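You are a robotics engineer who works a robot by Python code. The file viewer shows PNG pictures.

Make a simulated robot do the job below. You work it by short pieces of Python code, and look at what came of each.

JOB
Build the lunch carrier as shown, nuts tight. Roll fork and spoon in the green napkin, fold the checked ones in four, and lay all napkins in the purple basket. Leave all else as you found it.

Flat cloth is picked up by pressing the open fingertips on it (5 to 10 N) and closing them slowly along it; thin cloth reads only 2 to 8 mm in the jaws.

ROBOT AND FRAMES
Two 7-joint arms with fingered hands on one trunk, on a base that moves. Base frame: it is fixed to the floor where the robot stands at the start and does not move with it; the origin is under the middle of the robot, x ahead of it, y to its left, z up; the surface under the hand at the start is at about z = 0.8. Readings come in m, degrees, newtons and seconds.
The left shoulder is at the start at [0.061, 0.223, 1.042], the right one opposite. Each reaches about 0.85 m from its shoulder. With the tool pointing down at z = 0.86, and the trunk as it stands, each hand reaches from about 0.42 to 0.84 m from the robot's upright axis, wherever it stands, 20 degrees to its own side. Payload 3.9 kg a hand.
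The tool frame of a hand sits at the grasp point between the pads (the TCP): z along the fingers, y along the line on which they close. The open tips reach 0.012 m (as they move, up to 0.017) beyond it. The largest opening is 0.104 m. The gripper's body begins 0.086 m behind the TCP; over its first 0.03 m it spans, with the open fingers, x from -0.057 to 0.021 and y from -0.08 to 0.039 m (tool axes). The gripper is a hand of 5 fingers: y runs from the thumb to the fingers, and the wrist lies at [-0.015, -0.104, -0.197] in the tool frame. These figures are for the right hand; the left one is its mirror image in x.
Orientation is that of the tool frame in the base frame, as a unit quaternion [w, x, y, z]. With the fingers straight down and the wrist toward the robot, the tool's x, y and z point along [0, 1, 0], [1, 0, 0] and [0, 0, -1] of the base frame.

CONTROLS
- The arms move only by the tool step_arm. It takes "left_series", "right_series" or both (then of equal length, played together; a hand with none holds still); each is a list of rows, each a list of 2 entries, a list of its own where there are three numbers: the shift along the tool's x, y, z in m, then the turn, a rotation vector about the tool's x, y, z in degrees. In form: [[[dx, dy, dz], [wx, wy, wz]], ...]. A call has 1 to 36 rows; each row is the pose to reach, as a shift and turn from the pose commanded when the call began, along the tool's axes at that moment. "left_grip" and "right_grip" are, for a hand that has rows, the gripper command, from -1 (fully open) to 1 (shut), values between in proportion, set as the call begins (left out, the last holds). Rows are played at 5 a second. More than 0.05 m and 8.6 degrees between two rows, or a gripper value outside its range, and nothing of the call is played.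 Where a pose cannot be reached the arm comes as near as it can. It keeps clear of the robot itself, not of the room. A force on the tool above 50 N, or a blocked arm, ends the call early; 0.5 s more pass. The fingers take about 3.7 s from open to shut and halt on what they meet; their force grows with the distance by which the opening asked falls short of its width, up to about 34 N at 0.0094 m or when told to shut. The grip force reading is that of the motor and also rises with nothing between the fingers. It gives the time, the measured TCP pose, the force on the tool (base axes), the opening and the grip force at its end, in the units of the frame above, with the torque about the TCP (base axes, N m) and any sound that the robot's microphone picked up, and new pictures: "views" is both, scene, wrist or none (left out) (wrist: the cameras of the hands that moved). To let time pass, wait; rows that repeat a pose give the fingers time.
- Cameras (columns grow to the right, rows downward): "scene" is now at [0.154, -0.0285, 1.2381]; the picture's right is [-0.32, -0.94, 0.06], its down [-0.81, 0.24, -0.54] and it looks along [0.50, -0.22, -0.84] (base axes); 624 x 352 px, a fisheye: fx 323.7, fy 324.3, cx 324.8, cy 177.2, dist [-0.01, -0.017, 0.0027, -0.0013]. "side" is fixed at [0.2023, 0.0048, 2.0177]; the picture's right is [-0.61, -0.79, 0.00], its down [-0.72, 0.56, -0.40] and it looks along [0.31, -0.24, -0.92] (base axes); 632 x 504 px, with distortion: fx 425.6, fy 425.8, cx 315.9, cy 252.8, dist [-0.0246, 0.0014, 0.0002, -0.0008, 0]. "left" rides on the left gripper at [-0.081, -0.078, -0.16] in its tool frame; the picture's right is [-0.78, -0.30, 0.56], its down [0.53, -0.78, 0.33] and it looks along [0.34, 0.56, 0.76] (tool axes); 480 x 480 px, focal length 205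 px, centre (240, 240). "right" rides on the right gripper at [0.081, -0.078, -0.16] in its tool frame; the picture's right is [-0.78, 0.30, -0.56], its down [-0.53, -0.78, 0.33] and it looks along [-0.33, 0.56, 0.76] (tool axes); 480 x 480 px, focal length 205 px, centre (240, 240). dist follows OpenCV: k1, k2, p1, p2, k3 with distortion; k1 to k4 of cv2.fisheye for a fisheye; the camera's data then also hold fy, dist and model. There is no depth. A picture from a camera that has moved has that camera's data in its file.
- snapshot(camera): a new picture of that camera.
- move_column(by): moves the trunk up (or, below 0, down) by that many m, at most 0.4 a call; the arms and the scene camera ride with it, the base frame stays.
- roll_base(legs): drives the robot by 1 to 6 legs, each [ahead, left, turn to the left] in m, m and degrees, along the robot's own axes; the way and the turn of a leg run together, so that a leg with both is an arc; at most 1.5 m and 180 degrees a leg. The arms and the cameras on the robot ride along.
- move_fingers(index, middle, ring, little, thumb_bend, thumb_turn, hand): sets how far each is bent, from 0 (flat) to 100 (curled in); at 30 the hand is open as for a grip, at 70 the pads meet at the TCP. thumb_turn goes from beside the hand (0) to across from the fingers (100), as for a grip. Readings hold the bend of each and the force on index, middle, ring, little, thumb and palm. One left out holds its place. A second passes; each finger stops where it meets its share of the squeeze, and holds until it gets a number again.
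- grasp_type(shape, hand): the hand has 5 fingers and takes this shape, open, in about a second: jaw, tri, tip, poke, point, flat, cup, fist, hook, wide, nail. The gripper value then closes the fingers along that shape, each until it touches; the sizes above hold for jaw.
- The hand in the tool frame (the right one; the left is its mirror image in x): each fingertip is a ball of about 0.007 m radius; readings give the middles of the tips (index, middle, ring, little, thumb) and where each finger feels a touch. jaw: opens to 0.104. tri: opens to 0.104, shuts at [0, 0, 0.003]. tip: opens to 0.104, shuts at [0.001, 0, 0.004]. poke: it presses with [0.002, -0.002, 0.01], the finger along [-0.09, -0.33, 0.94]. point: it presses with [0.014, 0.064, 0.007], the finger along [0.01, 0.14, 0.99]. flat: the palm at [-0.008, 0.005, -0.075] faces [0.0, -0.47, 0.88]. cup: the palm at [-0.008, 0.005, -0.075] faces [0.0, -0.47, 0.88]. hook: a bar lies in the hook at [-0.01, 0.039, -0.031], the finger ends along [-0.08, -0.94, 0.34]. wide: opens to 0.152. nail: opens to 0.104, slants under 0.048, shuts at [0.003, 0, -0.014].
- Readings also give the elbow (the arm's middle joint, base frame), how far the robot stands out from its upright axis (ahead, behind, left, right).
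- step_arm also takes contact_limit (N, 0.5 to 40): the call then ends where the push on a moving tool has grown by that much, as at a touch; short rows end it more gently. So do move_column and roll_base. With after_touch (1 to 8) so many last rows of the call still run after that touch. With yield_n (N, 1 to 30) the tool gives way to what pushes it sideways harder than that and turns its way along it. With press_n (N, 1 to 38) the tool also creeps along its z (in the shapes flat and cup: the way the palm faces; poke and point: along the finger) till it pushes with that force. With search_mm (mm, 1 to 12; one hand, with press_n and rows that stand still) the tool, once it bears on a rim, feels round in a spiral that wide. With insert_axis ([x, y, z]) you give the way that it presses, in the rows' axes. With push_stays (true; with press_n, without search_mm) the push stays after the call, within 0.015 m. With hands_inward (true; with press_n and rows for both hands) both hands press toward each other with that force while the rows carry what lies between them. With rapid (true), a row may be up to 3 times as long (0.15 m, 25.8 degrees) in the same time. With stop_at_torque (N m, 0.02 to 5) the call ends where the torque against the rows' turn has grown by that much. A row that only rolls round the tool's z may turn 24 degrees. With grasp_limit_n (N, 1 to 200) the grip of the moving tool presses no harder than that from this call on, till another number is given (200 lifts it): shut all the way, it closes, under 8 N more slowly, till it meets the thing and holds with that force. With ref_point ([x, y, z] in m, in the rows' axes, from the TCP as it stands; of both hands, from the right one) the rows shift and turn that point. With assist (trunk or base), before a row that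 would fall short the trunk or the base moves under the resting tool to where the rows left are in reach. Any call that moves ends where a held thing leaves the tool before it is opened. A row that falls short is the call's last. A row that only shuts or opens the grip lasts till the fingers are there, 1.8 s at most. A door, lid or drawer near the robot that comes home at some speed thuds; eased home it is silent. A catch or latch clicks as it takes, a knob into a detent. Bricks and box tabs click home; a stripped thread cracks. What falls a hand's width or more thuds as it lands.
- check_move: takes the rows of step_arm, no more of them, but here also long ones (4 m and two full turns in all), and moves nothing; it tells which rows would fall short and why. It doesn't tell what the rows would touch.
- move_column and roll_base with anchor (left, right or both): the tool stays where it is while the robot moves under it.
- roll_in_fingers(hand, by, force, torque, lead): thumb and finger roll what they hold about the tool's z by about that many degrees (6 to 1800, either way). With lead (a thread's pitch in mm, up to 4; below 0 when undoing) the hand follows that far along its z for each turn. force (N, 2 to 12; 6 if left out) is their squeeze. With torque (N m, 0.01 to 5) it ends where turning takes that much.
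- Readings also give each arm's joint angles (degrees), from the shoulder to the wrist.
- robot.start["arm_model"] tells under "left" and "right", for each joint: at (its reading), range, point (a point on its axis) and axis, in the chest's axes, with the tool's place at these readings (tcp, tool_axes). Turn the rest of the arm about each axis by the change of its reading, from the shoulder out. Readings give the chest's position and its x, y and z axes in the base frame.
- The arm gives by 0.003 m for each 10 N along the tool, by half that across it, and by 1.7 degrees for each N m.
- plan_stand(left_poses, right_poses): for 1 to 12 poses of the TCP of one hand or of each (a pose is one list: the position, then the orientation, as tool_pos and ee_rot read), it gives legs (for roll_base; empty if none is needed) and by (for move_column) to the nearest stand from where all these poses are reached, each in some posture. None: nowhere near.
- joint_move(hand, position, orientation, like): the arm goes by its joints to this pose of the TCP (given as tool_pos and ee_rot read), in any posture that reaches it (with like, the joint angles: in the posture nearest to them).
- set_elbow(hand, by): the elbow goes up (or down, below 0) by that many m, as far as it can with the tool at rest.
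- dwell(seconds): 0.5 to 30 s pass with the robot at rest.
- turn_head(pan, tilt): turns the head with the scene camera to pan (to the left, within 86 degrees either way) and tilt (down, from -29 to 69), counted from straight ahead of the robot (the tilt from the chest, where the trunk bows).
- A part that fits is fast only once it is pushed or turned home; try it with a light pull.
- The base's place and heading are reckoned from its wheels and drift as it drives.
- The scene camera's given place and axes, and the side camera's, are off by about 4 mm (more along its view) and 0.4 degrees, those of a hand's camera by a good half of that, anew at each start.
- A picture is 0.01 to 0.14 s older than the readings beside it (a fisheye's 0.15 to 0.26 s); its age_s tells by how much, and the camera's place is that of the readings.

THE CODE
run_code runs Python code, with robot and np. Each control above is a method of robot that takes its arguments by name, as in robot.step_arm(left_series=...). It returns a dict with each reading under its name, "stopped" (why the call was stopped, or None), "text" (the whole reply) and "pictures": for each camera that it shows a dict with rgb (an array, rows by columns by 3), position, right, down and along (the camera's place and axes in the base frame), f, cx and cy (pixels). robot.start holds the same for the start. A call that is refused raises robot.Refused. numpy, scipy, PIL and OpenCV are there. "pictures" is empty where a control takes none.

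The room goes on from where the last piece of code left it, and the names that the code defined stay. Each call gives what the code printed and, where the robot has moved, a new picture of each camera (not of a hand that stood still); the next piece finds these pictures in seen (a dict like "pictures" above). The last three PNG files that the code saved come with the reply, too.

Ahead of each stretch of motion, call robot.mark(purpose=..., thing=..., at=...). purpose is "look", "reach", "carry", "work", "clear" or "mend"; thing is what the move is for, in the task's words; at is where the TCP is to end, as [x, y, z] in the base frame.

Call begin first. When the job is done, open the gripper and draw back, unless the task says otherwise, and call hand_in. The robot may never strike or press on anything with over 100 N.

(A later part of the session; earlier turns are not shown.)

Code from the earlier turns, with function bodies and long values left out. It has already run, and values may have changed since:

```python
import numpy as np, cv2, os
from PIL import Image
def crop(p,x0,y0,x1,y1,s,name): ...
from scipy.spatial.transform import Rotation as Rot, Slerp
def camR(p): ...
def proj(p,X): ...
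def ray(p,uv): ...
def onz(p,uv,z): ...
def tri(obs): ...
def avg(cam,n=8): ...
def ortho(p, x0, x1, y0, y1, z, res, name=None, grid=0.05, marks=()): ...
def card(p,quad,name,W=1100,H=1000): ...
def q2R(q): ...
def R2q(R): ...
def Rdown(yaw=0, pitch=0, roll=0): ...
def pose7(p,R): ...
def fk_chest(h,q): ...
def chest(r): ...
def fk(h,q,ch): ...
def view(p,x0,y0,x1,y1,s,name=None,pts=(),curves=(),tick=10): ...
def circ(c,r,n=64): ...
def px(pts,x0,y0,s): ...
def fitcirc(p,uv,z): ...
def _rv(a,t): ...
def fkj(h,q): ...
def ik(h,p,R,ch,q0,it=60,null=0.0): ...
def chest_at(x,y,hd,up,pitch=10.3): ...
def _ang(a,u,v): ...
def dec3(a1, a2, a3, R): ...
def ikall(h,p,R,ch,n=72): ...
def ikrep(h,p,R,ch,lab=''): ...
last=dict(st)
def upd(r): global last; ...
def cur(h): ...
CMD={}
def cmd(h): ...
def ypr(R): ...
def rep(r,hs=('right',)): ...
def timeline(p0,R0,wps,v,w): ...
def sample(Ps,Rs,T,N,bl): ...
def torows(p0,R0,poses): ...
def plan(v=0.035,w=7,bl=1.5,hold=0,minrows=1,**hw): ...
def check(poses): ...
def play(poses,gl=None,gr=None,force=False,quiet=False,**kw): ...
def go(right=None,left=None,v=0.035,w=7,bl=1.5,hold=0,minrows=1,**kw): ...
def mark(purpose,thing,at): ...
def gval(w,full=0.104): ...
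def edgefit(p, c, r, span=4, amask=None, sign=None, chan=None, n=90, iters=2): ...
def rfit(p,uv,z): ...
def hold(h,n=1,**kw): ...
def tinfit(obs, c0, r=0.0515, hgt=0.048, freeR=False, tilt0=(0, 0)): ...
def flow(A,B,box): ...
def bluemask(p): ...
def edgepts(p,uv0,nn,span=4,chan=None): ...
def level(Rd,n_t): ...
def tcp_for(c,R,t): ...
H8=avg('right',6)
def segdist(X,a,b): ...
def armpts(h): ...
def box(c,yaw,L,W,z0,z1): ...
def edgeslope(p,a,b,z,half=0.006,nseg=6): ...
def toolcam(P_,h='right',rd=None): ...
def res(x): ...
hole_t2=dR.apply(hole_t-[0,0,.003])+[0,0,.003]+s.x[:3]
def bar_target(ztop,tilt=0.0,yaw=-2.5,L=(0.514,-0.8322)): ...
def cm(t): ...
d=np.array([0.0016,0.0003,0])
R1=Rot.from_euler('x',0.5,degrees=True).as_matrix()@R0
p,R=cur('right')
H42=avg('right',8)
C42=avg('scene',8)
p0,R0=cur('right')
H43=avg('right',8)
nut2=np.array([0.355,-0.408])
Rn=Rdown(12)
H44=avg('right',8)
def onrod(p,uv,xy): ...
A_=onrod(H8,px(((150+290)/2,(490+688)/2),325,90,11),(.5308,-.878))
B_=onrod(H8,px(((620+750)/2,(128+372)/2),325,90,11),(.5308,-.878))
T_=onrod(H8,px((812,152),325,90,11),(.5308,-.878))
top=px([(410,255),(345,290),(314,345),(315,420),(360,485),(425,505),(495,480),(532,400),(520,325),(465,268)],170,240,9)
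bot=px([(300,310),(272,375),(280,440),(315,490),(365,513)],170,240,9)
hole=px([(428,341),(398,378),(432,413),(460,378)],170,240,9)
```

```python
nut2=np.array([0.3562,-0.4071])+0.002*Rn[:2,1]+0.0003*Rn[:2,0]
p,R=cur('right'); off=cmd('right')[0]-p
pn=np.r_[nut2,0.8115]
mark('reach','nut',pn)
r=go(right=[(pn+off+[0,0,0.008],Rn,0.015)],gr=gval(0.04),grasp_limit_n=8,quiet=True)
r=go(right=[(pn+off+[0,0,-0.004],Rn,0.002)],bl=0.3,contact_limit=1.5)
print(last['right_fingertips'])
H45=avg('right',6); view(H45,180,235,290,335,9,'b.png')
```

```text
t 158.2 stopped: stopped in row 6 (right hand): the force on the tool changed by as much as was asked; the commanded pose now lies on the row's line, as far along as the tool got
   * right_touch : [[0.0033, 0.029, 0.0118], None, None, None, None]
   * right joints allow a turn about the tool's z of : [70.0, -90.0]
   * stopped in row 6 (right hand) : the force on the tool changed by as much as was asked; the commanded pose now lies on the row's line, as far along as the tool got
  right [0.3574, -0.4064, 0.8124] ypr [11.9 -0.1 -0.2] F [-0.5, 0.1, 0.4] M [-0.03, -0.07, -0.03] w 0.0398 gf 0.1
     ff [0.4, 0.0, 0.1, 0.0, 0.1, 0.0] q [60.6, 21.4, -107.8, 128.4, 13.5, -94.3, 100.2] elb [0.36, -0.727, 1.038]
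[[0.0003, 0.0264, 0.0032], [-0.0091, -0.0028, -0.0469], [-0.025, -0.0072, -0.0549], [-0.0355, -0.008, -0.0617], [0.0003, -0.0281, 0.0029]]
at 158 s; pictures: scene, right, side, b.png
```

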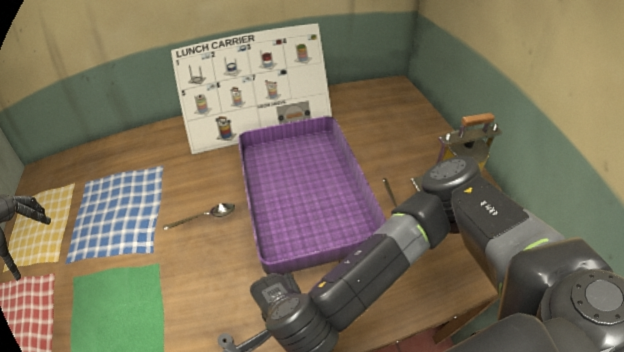

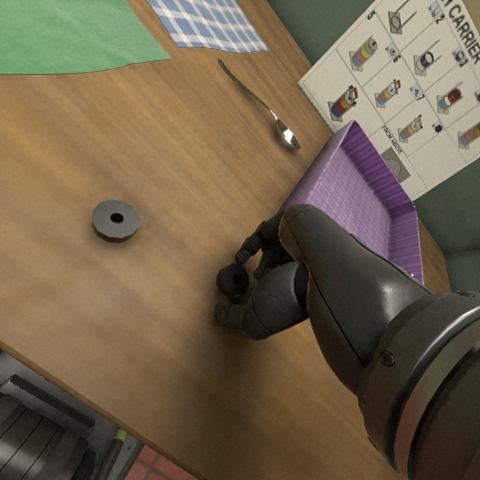

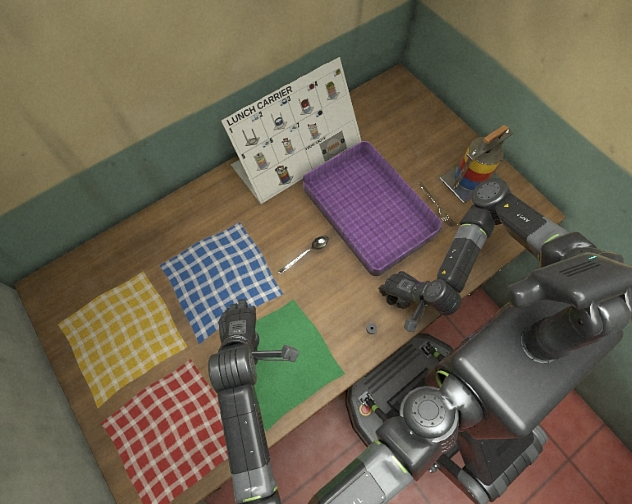

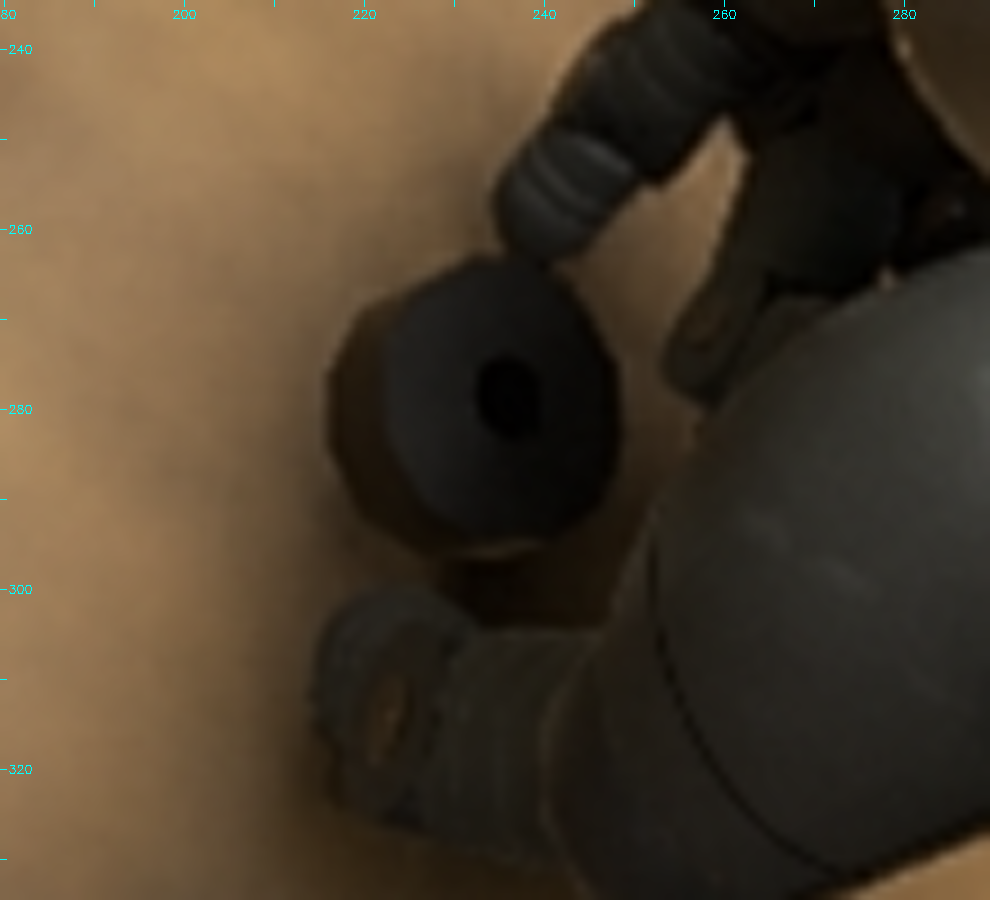

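```python
r=hold('right',1,gr=1,grasp_limit_n=8,quiet=True)
r=upd(robot.dwell(seconds=0.5)); rep(r); print(last['right_fingertips'])
H46=avg('right',6); rd46=cur('right')
p0,R0=cmd('right')
mark('carry','nut',[0.508,-0.972,1.02])
r=go(right=[(p0+[0,0,0.008],R0,0.005),(p0+[0,0,0.03],R0,0.015)],bl=0.8)
H47=avg('right',6)
g=lambda im:np.clip((im/255.)**0.6*255,0,255).astype(np.uint8)
Image.fromarray(np.hstack([g(view(H46,200,245,270,325,10)),g(view(H47,200,245,270,325,10))])).save('a.png')
```

```text
t 160.3 stopped: None
   * left_mean force : [-0.25, 0.11, 0.21]
   * right_mean force : [-0.33, -0.03, 0.42]
   * right_touch : [[-0.0002, 0.0121, 0.0055], None, None, None, [-0.0003, -0.0151, 0.0035]]
  right [0.3575, -0.4064, 0.8126] ypr [11.9 -0.1 -0.2] F [-0.4, 0.1, 0.5] M [-0.01, -0.04, -0.02] w 0.0215 gf 7.9
     ff [8.3, 0.0, 0.1, 0.0, 7.8, 0.0] q [60.6, 21.4, -107.8, 128.4, 13.5, -94.3, 100.1] elb [0.36, -0.727, 1.038]
[[0.0002, 0.0167, 0.0038], [-0.0091, -0.0041, -0.0562], [-0.0256, -0.006, -0.0631], [-0.0362, -0.0071, -0.0691], [0.0005, -0.0208, 0.0029]]
t 161.5 stopped: None
   * right_touch : [[0.0002, 0.0129, 0.0047], None, None, None, [0.0005, -0.0154, 0.0037]]
   * right joints allow a turn about the tool's z of : [20.0, -90.0]
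  right [0.3571, -0.4062, 0.8423] ypr [12.  -0.1 -0.2] F [-0.7, 0.2, -0.5] M [-0.02, -0.12, -0.05] w 0.0211 gf 7.4
     ff [7.7, 0.0, 0.0, 0.0, 7.7, 0.0] q [62.4, 21.3, -104.2, 132.1, 17.3, -98.1, 99.0] elb [0.366, -0.726, 1.047]
at 162 s; pictures: scene, right, side, a.png
```

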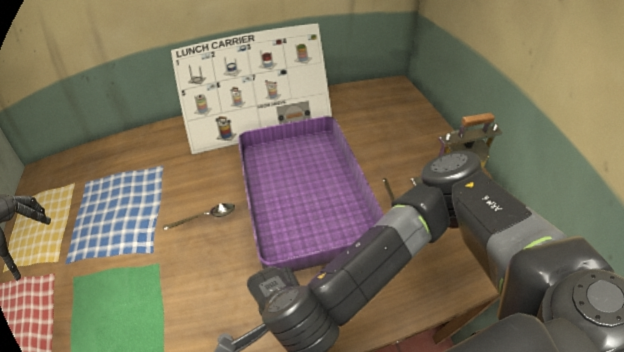

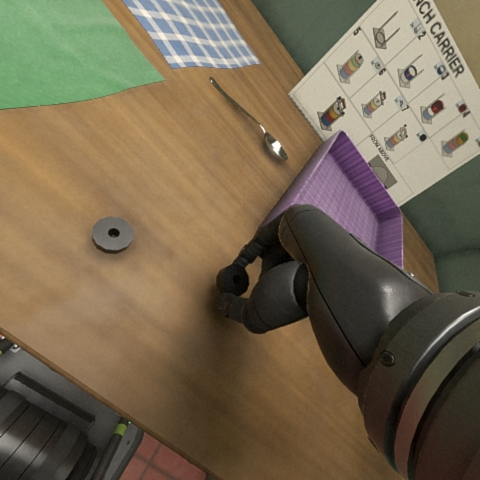

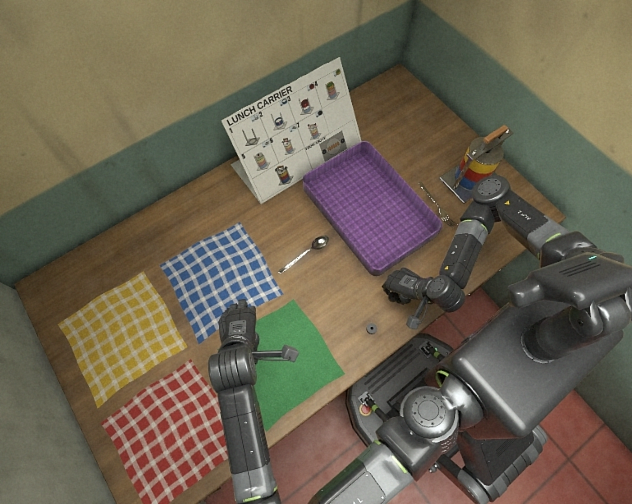

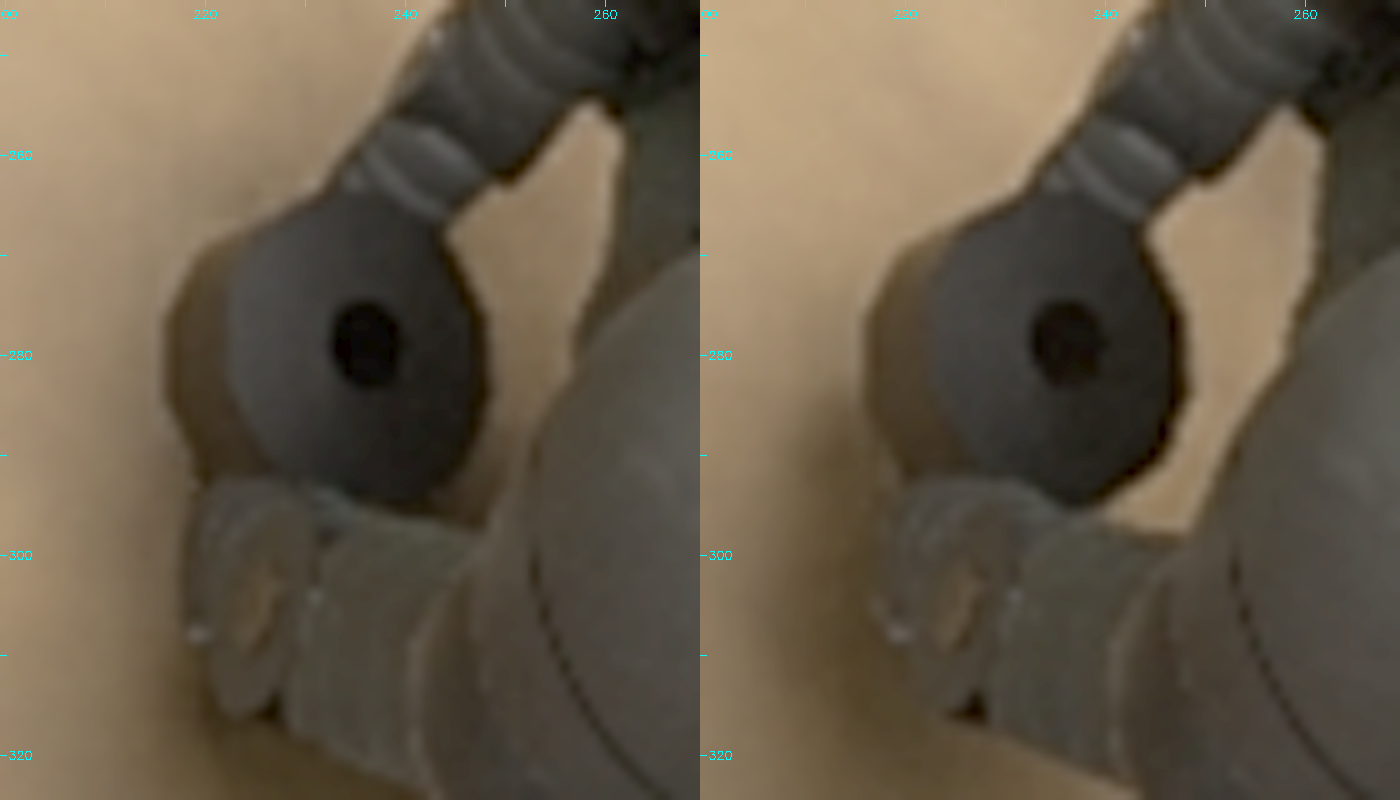

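```python
print(last['time'],last['right_tool_pos'],last['right_grip_width'])
nut_t=rd46[1].T@(onz(H46,px((366,344),200,245,10),0.8126)-rd46[0]); print('nut top in tool',nut_t)
nut1=np.array([0.3273,-0.3020]); ch=chest(last)
for yw in(-20,-40,-55,-70,-85): ikrep('left',np.r_[nut1,.812],Rdown(yw),ch,yw); ikrep('left',np.r_[nut1,.85],Rdown(yw),ch,yw)
```

```text
161.5 [0.3571, -0.4062, 0.8423] 0.0211
nut top in tool [-0.0007 -0.0015  0.    ]
   -20 32 mg 3 [-31. -16. -12. 141.  -6. -76. -24.] elb [-0.06 -0.27  0.93] range y [-0.29  0.05] z [0.9  1.16]
   -20 NONE
   -40 31 mg 4 [-25. -16.  -4. 140.  10. -87. -45.] elb [-0.03 -0.27  0.91] range y [-0.29  0.08] z [0.89 1.18]
   -40 NONE
   -55 31 mg 7 [-19. -15.  -0. 137.  18. -97. -57.] elb [ 0.   -0.26  0.9 ] range y [-0.28  0.09] z [0.89 1.2 ]
   -55 31 mg 2 [  96.   44. -140.  142.    9.  -44.   79.] elb [0.34 0.04 1.21] range y [-0.3   0.09] z [0.88 1.22]
   -70 31 mg 11 [ -14.   -5.   -2.  133.   29. -103.  -59.] elb [ 0.03 -0.21  0.88] range y [-0.3   0.09] z [0.88 1.2 ]
   -70 29 mg 6 [  96.   48. -136.  138.   25.  -31.   51.] elb [0.32 0.06 1.2 ] range y [-0.25  0.09] z [0.88 1.24]
   -85 28 mg 15 [ -6.  13. -12. 129.  46. -99. -54.] elb [ 0.07 -0.11  0.88] range y [-0.22  0.09] z [0.87 1.21]
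   -85 26 mg 10 [  94.   50. -131.  134.   54.  -25.   11.] elb [0.32 0.07 1.2 ] range y [-0.16  0.09] z [0.87 1.25]
at 162 s; pictures: none, as the robot has not moved
```

```python
tipR=np.array([0.514-0.1398*np.sin(np.radians(2.5)),-0.8323-0.1398*np.cos(np.radians(2.5)),1.007]); print(tipR)
Rr=Rdown(4,-0.1,-0.2)
hov=tcp_for(tipR+[0,0,0.012+0.010],Rr,nut_t)
p0,R0=cmd('right')
mark('carry','nut',hov-[0,0,0.01])
r=go(right=[(p0+[0.01,-0.01,0.05],R0,0.03),([0.45,-0.52,0.96],Rdown(8)),([0.50,-0.78,1.08],Rr),(np.r_[hov[:2],1.08],Rr),(hov,Rr,0.015)],v=0.04,bl=1.2)
print(last['stands out'])
H48=avg('right',8); C48=avg('scene',8)
p,R=cur('right')
Image.fromarray(g(view(H48,150,215,290,345,7,pts=[tipR,p+R@nut_t,np.r_[tipR[:2],.989],[.514,-.8323,1.007]]))).save('a.png'); view(C48,440,85,540,175,10,'b.png')
```

```text
[ 0.5079 -0.972   1.007 ]
t 167.4 stopped: None
   * right_touch : [[0.0001, 0.0135, 0.0043], None, None, None, [0.0003, -0.0147, 0.003]]
   * right joints allow a turn about the tool's z of : [180.0, -90.0]
  right [0.5104, -0.9712, 1.0282] ypr [ 4.1 -0.1 -0.2] F [-0.6, 0.1, -0.5] M [-0.02, -0.13, -0.02] w 0.0211 gf 8.0
     ff [7.8, 0.0, 0.0, 0.0, 7.8, 0.1] q [78.7, 91.1, -73.6, 87.5, 95.2, -57.3, -9.1] elb [0.108, -0.953, 1.206]
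[0.48, 0.36, 0.62, 0.63]
at 167 s; pictures: scene, right, side, a.png, b.png
```

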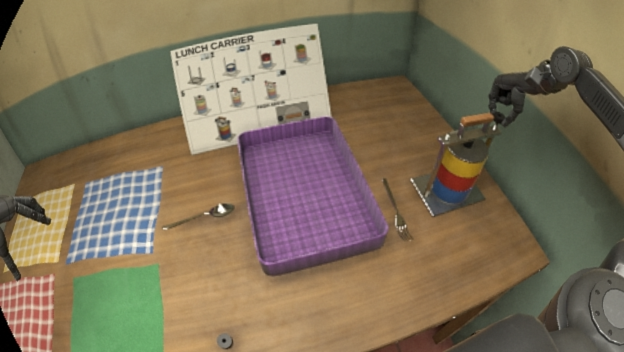

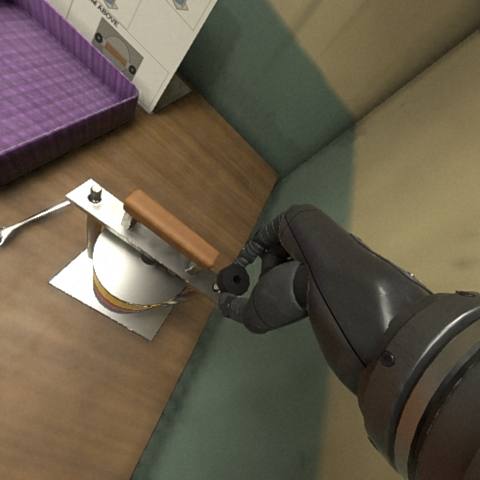

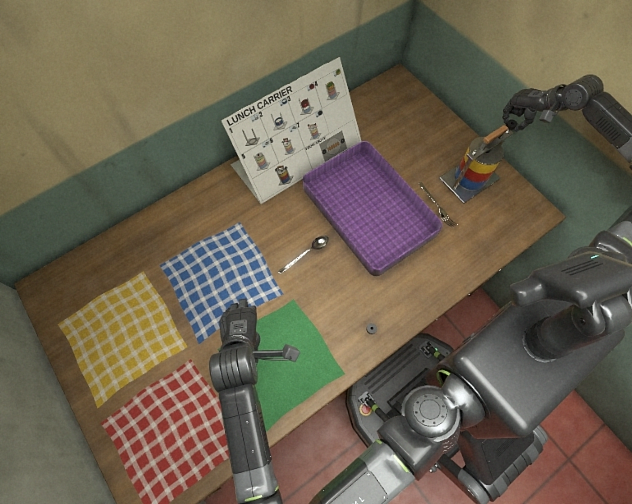

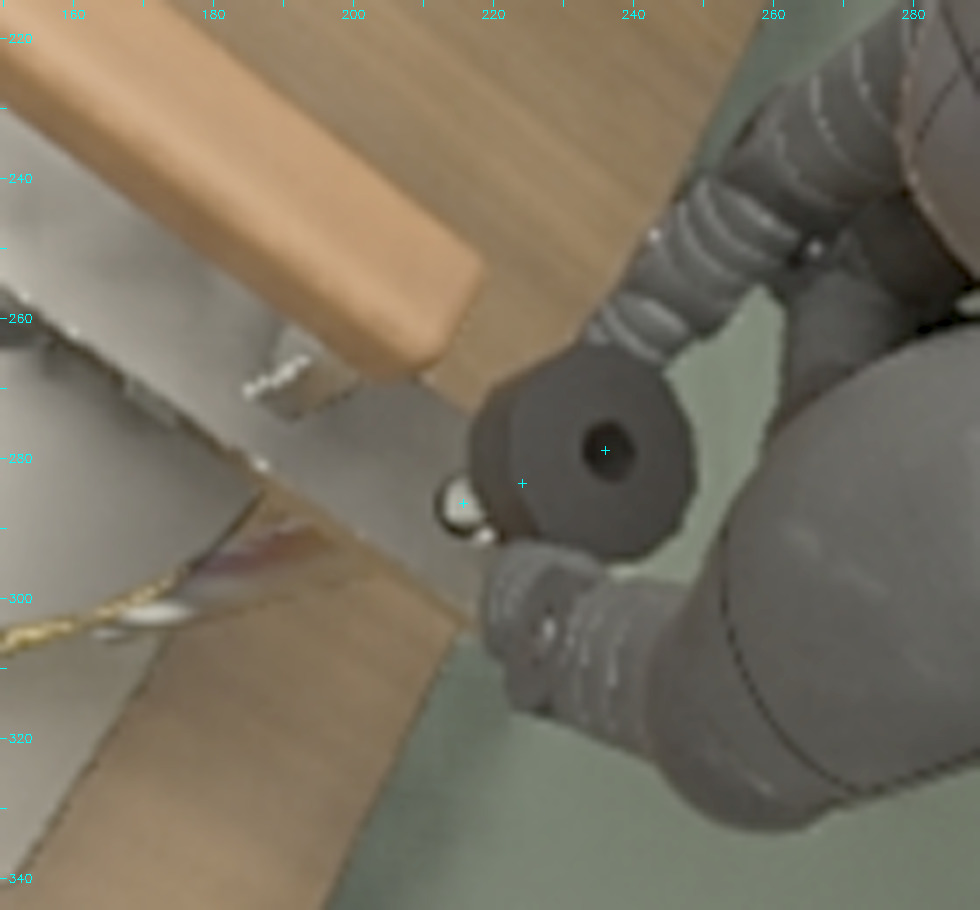

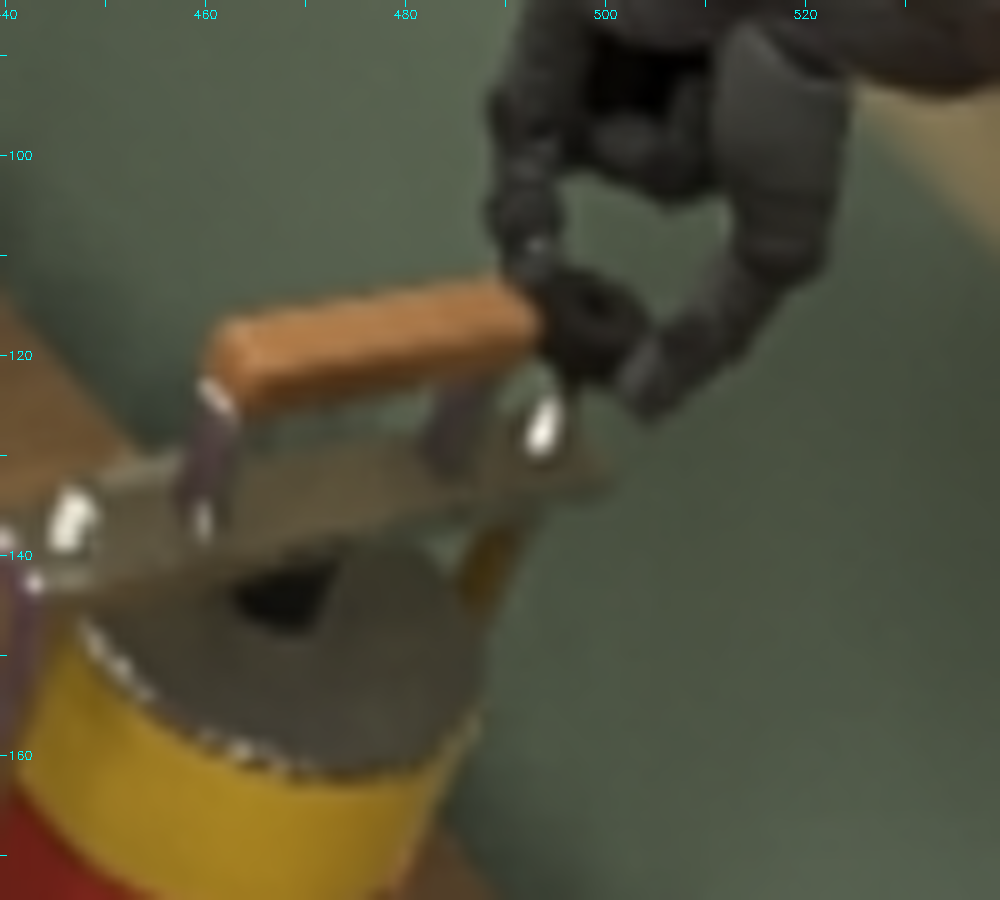

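```python
print(last['time'],last['right_tool_pos'],last['right_grip_width'])
p,R=cur('right'); nb=p+R@(nut_t+[0,0,.012]); d=np.r_[tipR[:2]-nb[:2],0]; print(nb,d)
p0,R0=cmd('right')
mark('carry','nut',p0+d-[0,0,0.012])
r=go(right=[(p0+d-[0,0,0.005],R0,0.003),(p0+d-[0,0,0.018],R0,0.0015)],bl=0.4,contact_limit=1.5)
p,R=cur('right'); print('nut bottom',p+R@(nut_t+[0,0,.012]))
H49=avg('right',8); C49=avg('scene',8)
Image.fromarray(g(view(H49,190,245,270,325,10))).save('a.png'); view(C49,470,95,530,150,14,'b.png')
```

```text
167.4 [0.5104, -0.9712, 1.0282] 0.0211
[ 0.5089 -0.972   1.0162] [-0.001   0.0001  0.    ]
t 169.2 stopped: stopped in row 6 (right hand): the force on the tool changed by as much as was asked; the commanded pose now lies on the row's line, as far along as the tool got
   * right_touch : [[-0.0004, 0.0133, 0.0047], None, None, None, [0.0005, -0.0151, 0.0029]]
   * right joints allow a turn about the tool's z of : [180.0, -90.0]
   * stopped in row 6 (right hand) : the force on the tool changed by as much as was asked; the commanded pose now lies on the row's line, as far along as the tool got
  right [0.5096, -0.9707, 1.0206] ypr [ 4.1 -0.1 -0.2] F [-0.5, -0.6, 0.3] M [0.08, -0.06, 0.01] w 0.0211 gf 7.9
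     ff [7.8, 0.0, 0.0, 0.0, 8.0, 0.0] q [77.8, 91.4, -74.2, 87.9, 95.4, -55.9, -9.1] elb [0.107, -0.953, 1.206]
nut bottom [ 0.5081 -0.9715  1.0086]
at 169 s; pictures: scene, right, side, a.png, b.png
```

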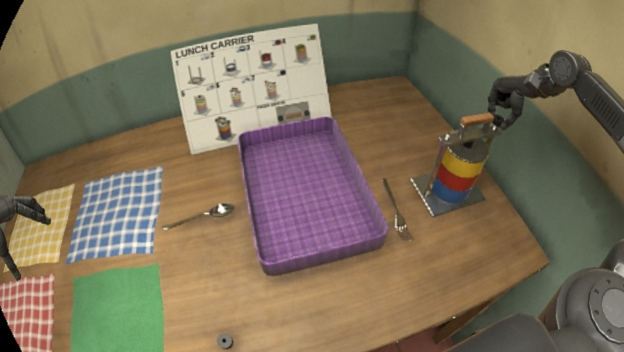

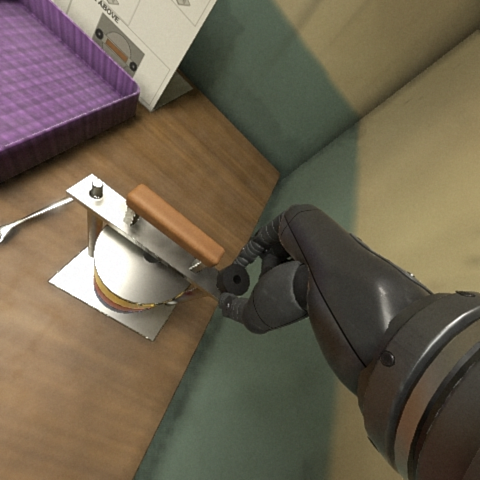

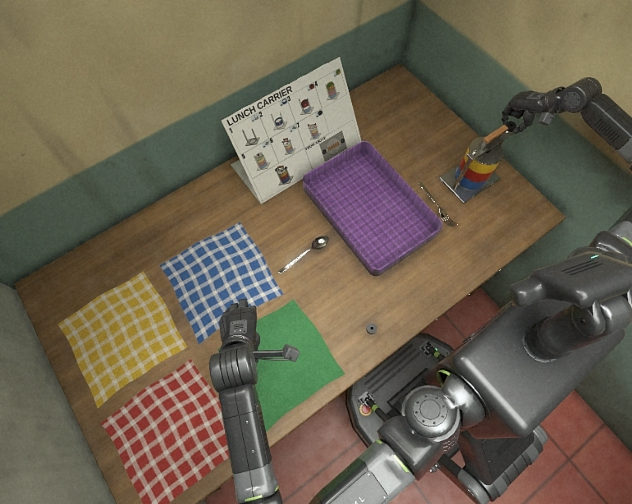

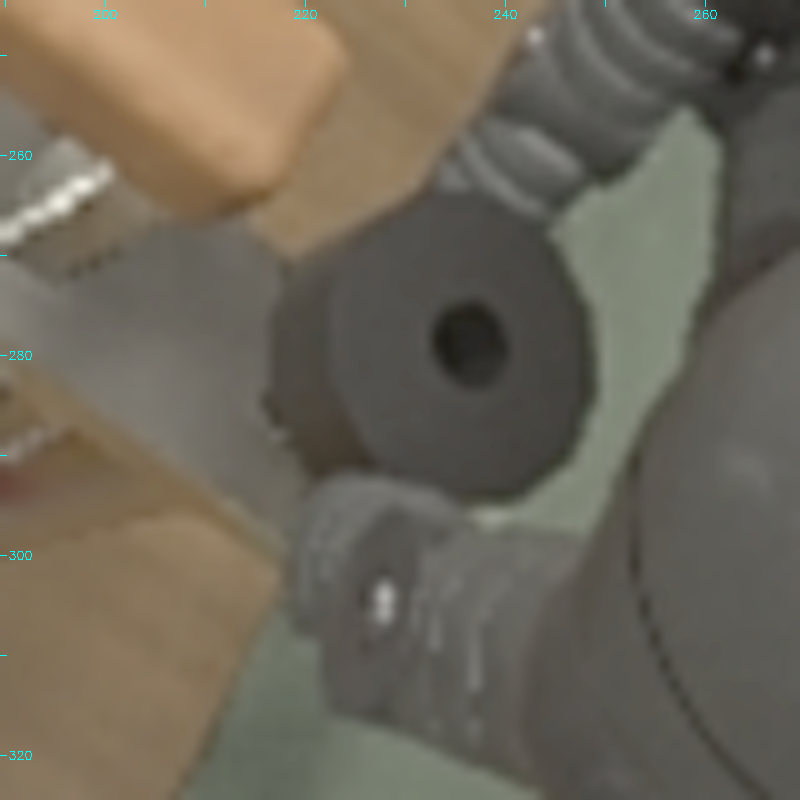

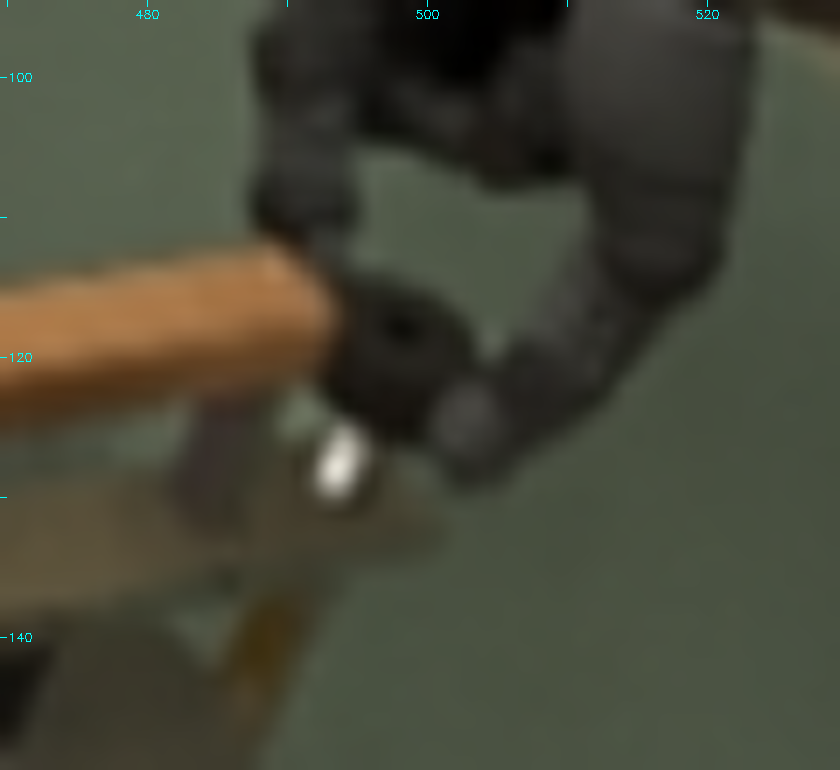

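```python
print(last['time'],last['right_tool_pos'],last['right_grip_width'])
p0,R0=cur('right')
mark('work','nut',p0-[0,0,0.002])
poses={'right':[(p0+np.array([0,-0.0006,0])*k,R0) for k in(.5,1,1,1,1,1)]}
r=play(poses,press_n=3,force=True,grasp_limit_n=11)
p,R=cur('right'); print('nut bottom',p+R@(nut_t+[0,0,.012]))
H50=avg('right',8); C50=avg('scene',8)
Image.fromarray(g(view(H50,190,245,270,325,10))).save('a.png'); view(C50,470,95,530,150,14,'b.png')
```

```text
169.2 [0.5096, -0.9707, 1.0206] 0.0211
t 170.5 stopped: None
   * left_mean force : [-0.14, 0.04, 0.18]
   * right_mean force : [-0.93, -0.13, 2.43]
   * right_touch : [[0.0012, 0.0128, 0.0044], None, None, None, [0.0002, -0.0151, 0.0026]]
   * right joints allow a turn about the tool's z of : [180.0, -90.0]
  right [0.5099, -0.9711, 1.0201] ypr [ 4.1 -0.1 -0.2] F [-1.0, 0.0, 2.4] M [0.01, -0.12, -0.02] w 0.0215 gf 11.0
     ff [10.5, 0.1, 0.0, 0.0, 10.8, 0.0] q [77.7, 91.3, -74.2, 87.6, 95.5, -55.8, -9.4] elb [0.108, -0.953, 1.206]
nut bottom [ 0.5084 -0.9719  1.0081]
at 171 s; pictures: scene, side, a.png, b.png
```

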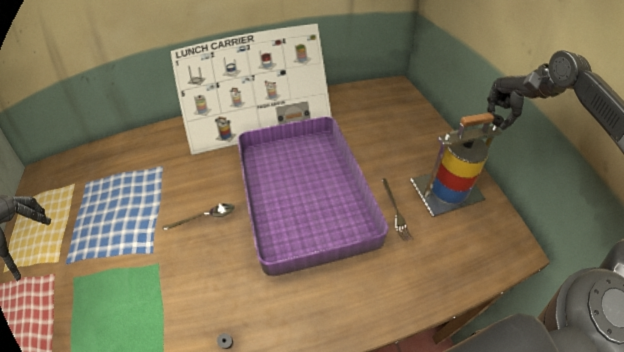

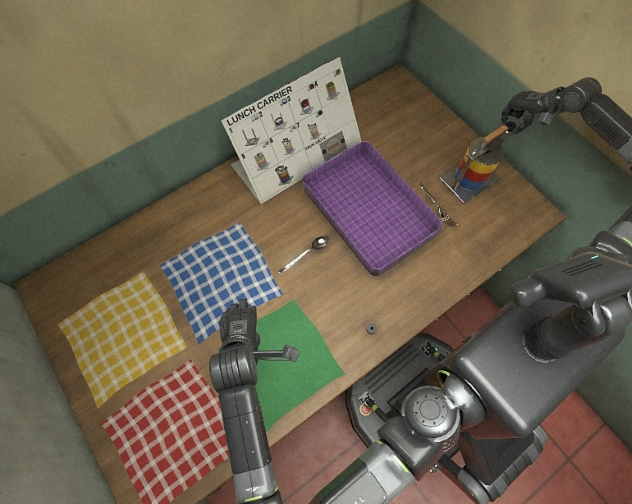

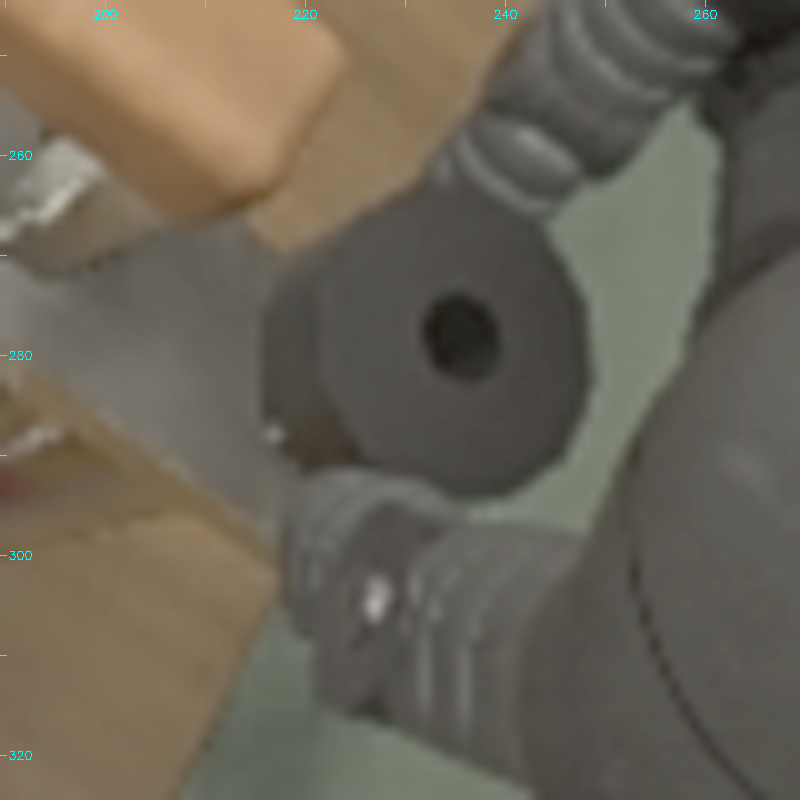

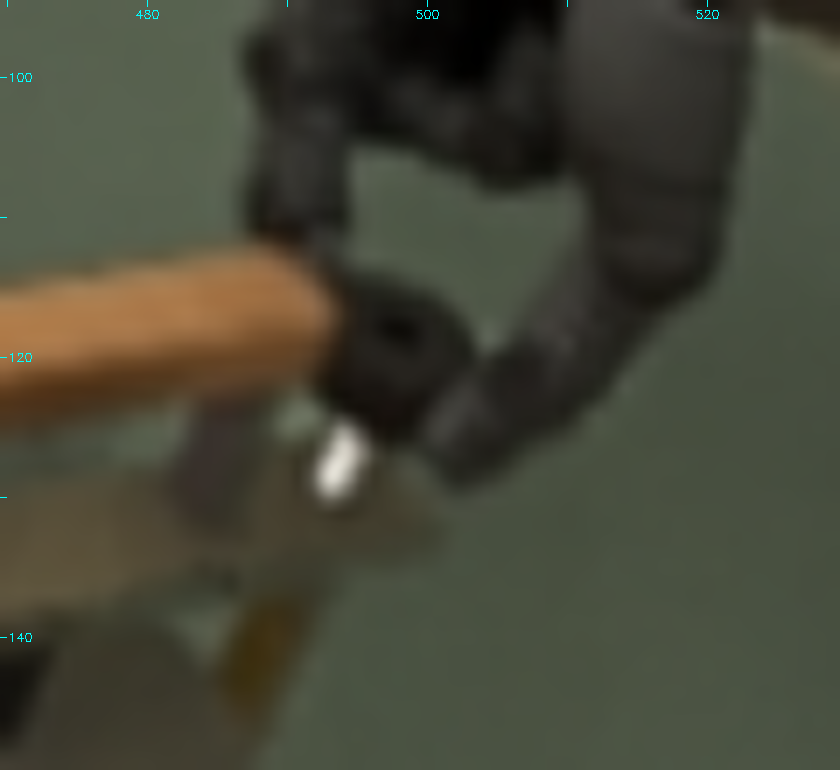

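```python
p0,R0=cur('right')
mark('work','nut',p0-[0,0,0.002])
r=play({'right':[(p0,R0)]*3},press_n=4,search_mm=2.5,force=True)
print(r['text'][:600])
p,R=cur('right'); print('nut bottom',p+R@(nut_t+[0,0,.012]))
H51=avg('right',8); C51=avg('scene',8)
Image.fromarray(g(view(H51,190,245,270,325,10))).save('a.png'); view(C51,470,95,530,150,14,'b.png')
```

```text
t 174.8 stopped: stopped in row 3 (right hand): it sank and bears again, or is held from two sides; the commanded pose is now the measured one
   * left_mean force : [-0.21, 0.03, 0.18]
   * right_mean force : [-0.7, -0.72, 1.06]
   * right_touch : [[0.0002, 0.013, 0.0043], None, None, None, [0.0013, -0.0159, 0.0029]]
   * right joints allow a turn about the tool's z of : [190.0, -90.0]
   * the right tool went since the first touch : [0.0006, -0.0023, -0.0122]
   * stopped in row 3 (right hand) : it sank and bears again, or is held from two sides; the commanded pose is now the measured one
  right [0.5105, -0.9735, 1.008] ypr [ 4.   0.3 -0.2] F [-1.7, -1.1, 1.8] M [0.01, -0.09, 0.0] w 0.0222 gf 11.1
     ff [10.8, 0.0, 0.0, 0.0, 12.1, 0.0] q [76.1, 91.3, -74.9, 87.3, 96.2, -53.2, -10.1] elb [0.107, -0.953, 1.205]
time: 174.8
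left_tool_pos: [0.4574, -0.02, 1.0613]
left_ee_rot: [0.002, 0.865, 0.501, 0.003]
left_ft_force: [-0.3, 0.0, 0.2]
left_mean force: [-0.21, 0.03, 0.18]
left_moment: [0.0, -0.02, 0.01]
left_grip_width: 0.1037
left_grasp_force: 0.1
left_shape: jaw
left_bend: [30.0, 30.0, 30.0, 30.0, 30.0, 97.0]
left_finger forces: [0.0, 0.0, 0.1, 0.1, 0.0, 0.0]
left_fingertips: [[-0.0052, 0.0584, 0.0031], [0.0104, 0.0586, 0.0035], [0.0271, 0.0605, 0.0001], [0.0429, 0.0574, -0.0199], [0.0002, -0.0589, 0.0017]]
left_joint angles: [69.0, 94.4, -58.4, 117.4, 99.9, -60.4, -6.8]
left_elbow: [0.092, 0.149, 1.
nut bottom [ 0.5091 -0.9743  0.996 ]
at 175 s; pictures: scene, right, side, a.png, b.png
```

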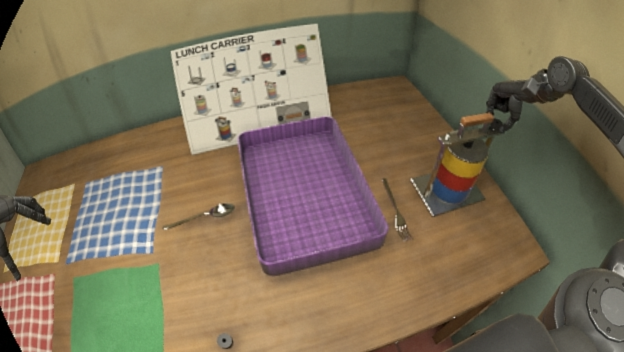

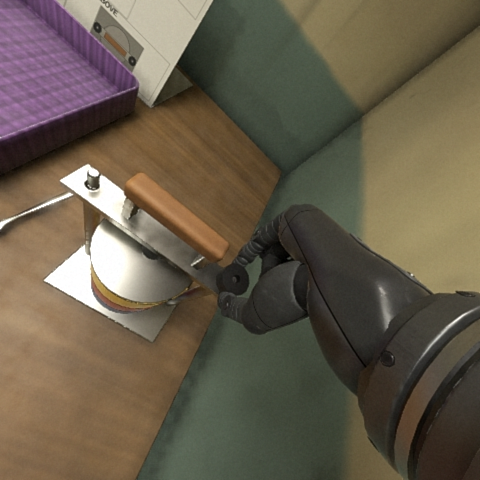

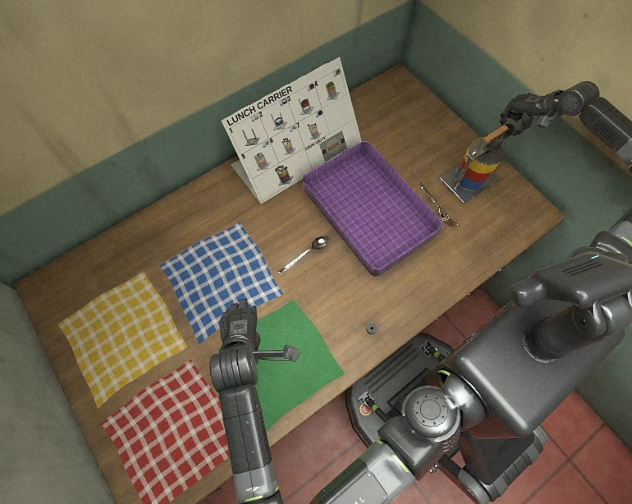

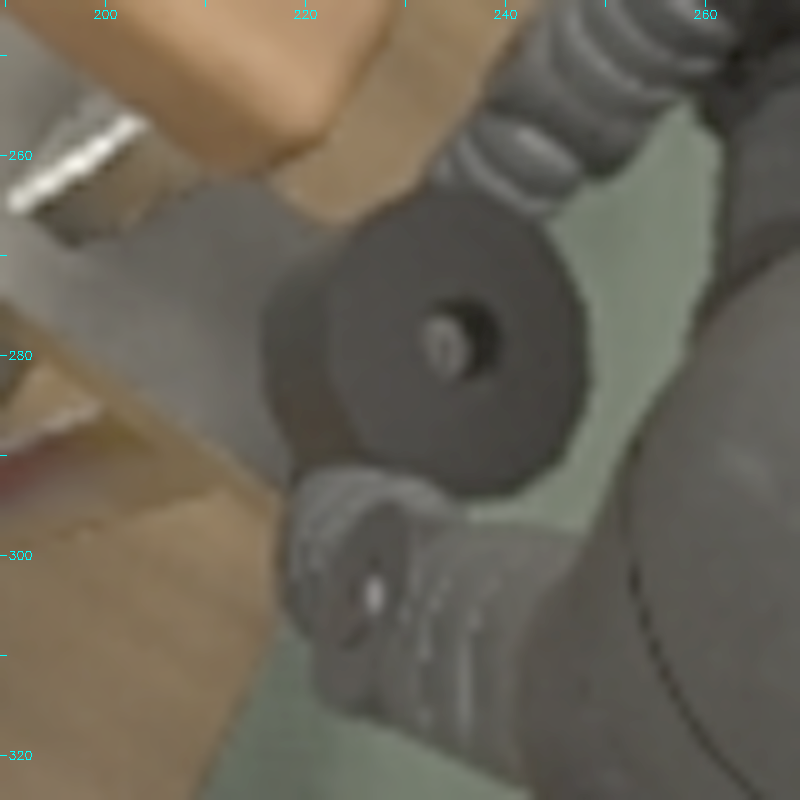

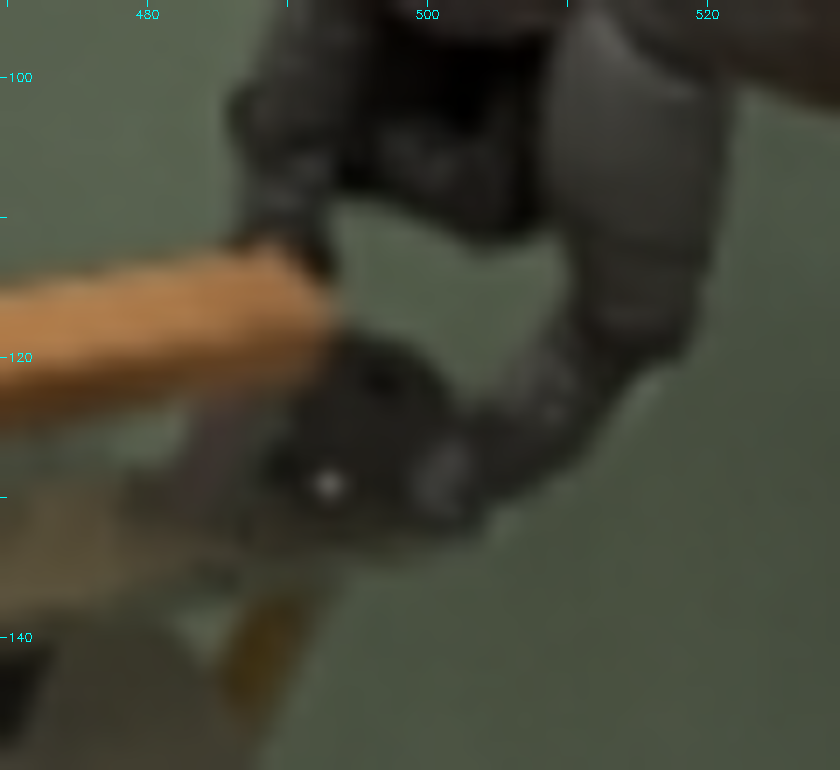

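```python
mark('work','nut',[0.5105,-0.9735,1.001])
r=upd(robot.roll_in_fingers(hand='right',by=1800,lead=1.25,force=7,torque=0.12)); CMD.pop('right',None)
print(r['text'])
```

```text
time: 233.8
left_tool_pos: [0.458, -0.0197, 1.061]
left_ee_rot: [0.003, 0.865, 0.501, 0.002]
left_ft_force: [-0.1, 0.2, 0.0]
left_mean force: [-0.18, 0.14, 0.01]
left_moment: [-0.03, 0.01, -0.01]
left_grip_width: 0.1037
left_grasp_force: 0.1
left_shape: jaw
left_bend: [30.0, 30.0, 30.0, 30.0, 30.0, 97.0]
left_finger forces: [0.1, 0.0, 0.1, 0.0, 0.1, 0.0]
left_fingertips: [[-0.0052, 0.0584, 0.0031], [0.0104, 0.0586, 0.0035], [0.0271, 0.0605, 0.0001], [0.0429, 0.0574, -0.0199], [0.0002, -0.0589, 0.0017]]
left_joint angles: [69.0, 94.4, -58.4, 117.4, 99.9, -60.4, -6.8]
left_elbow: [0.092, 0.149, 1.216]
right_tool_pos: [0.5075, -0.9759, 1.0046]
right_ee_rot: [0.002, 0.924, 0.382, 0.002]
right_ft_force: [-0.4, -0.2, -0.3]
right_mean force: [-1.21, -0.8, -0.53]
right_moment: [0.02, -0.07, 0.02]
right_grip_width: 0.0355
right_grasp_force: 0.0
right_shape: tip
right_bend: [57.0, 93.0, 96.0, 98.0, 56.0, 100.0]
right_finger forces: [0.1, 0.1, 0.0, 0.0, 0.0, 0.0]
right_fingertips: [[0.0002, 0.025, 0.0037], [-0.0088, -0.0045, -0.0483], [-0.0245, -0.0067, -0.0564], [-0.0367, -0.0072, -0.0636], [-0.0008, -0.0254, 0.0023]]
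right_joint angles: [72.5, 88.6, -71.1, 100.2, 57.1, -70.7, 62.2]
right_elbow: [0.122, -0.952, 1.201]
trunk travel left (down, up): [-0.318, 0.074]
robot x, y, heading: [0.0762, -0.4011, 0.2]
stands out: [0.47, 0.36, 0.62, 0.63]
chest position: [0.0547, -0.4025, 1.2034]
chest axes: [[0.9998, -0.001, -0.0206], [0.001, 1.0, 0.0003], [0.0206, -0.0003, 0.9998]]
head pan, tilt: [-19.1, 47.4]
fingers rolled: 995.0
strokes: 24
stopped: the twist at the wrist rose to the torque asked for
at 234 s; pictures: scene, right, side
```

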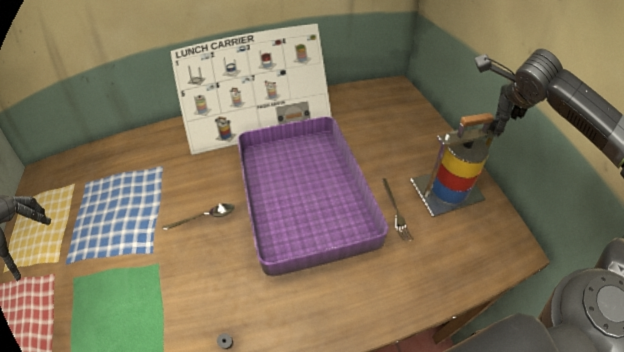

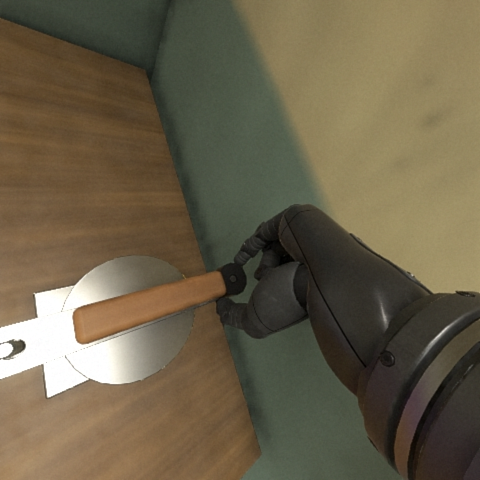

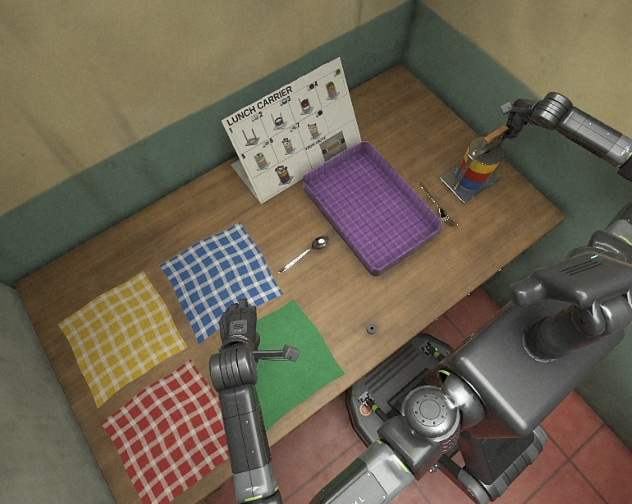

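```python
H52=avg('right'); C52=avg('scene'); D52=avg('side')
print(ypr(cur('right')[1]))
def gg(p): q=dict(p); q['rgb']=g(p['rgb']); return q
a=view(gg(H52),170,200,330,360,5)
b=view(gg(C52),400,80,540,220,6)[:800]
c=view(gg(C51),400,80,540,220,6)[:800]
Image.fromarray(a).save('a.png'); Image.fromarray(np.hstack([c,b])).save('b.png')
view(gg(D52),420,90,560,220,6,'c.png');
```

```text
[-45.1   0.3   0.1]
at 234 s; pictures: a.png, b.png, c.png
```

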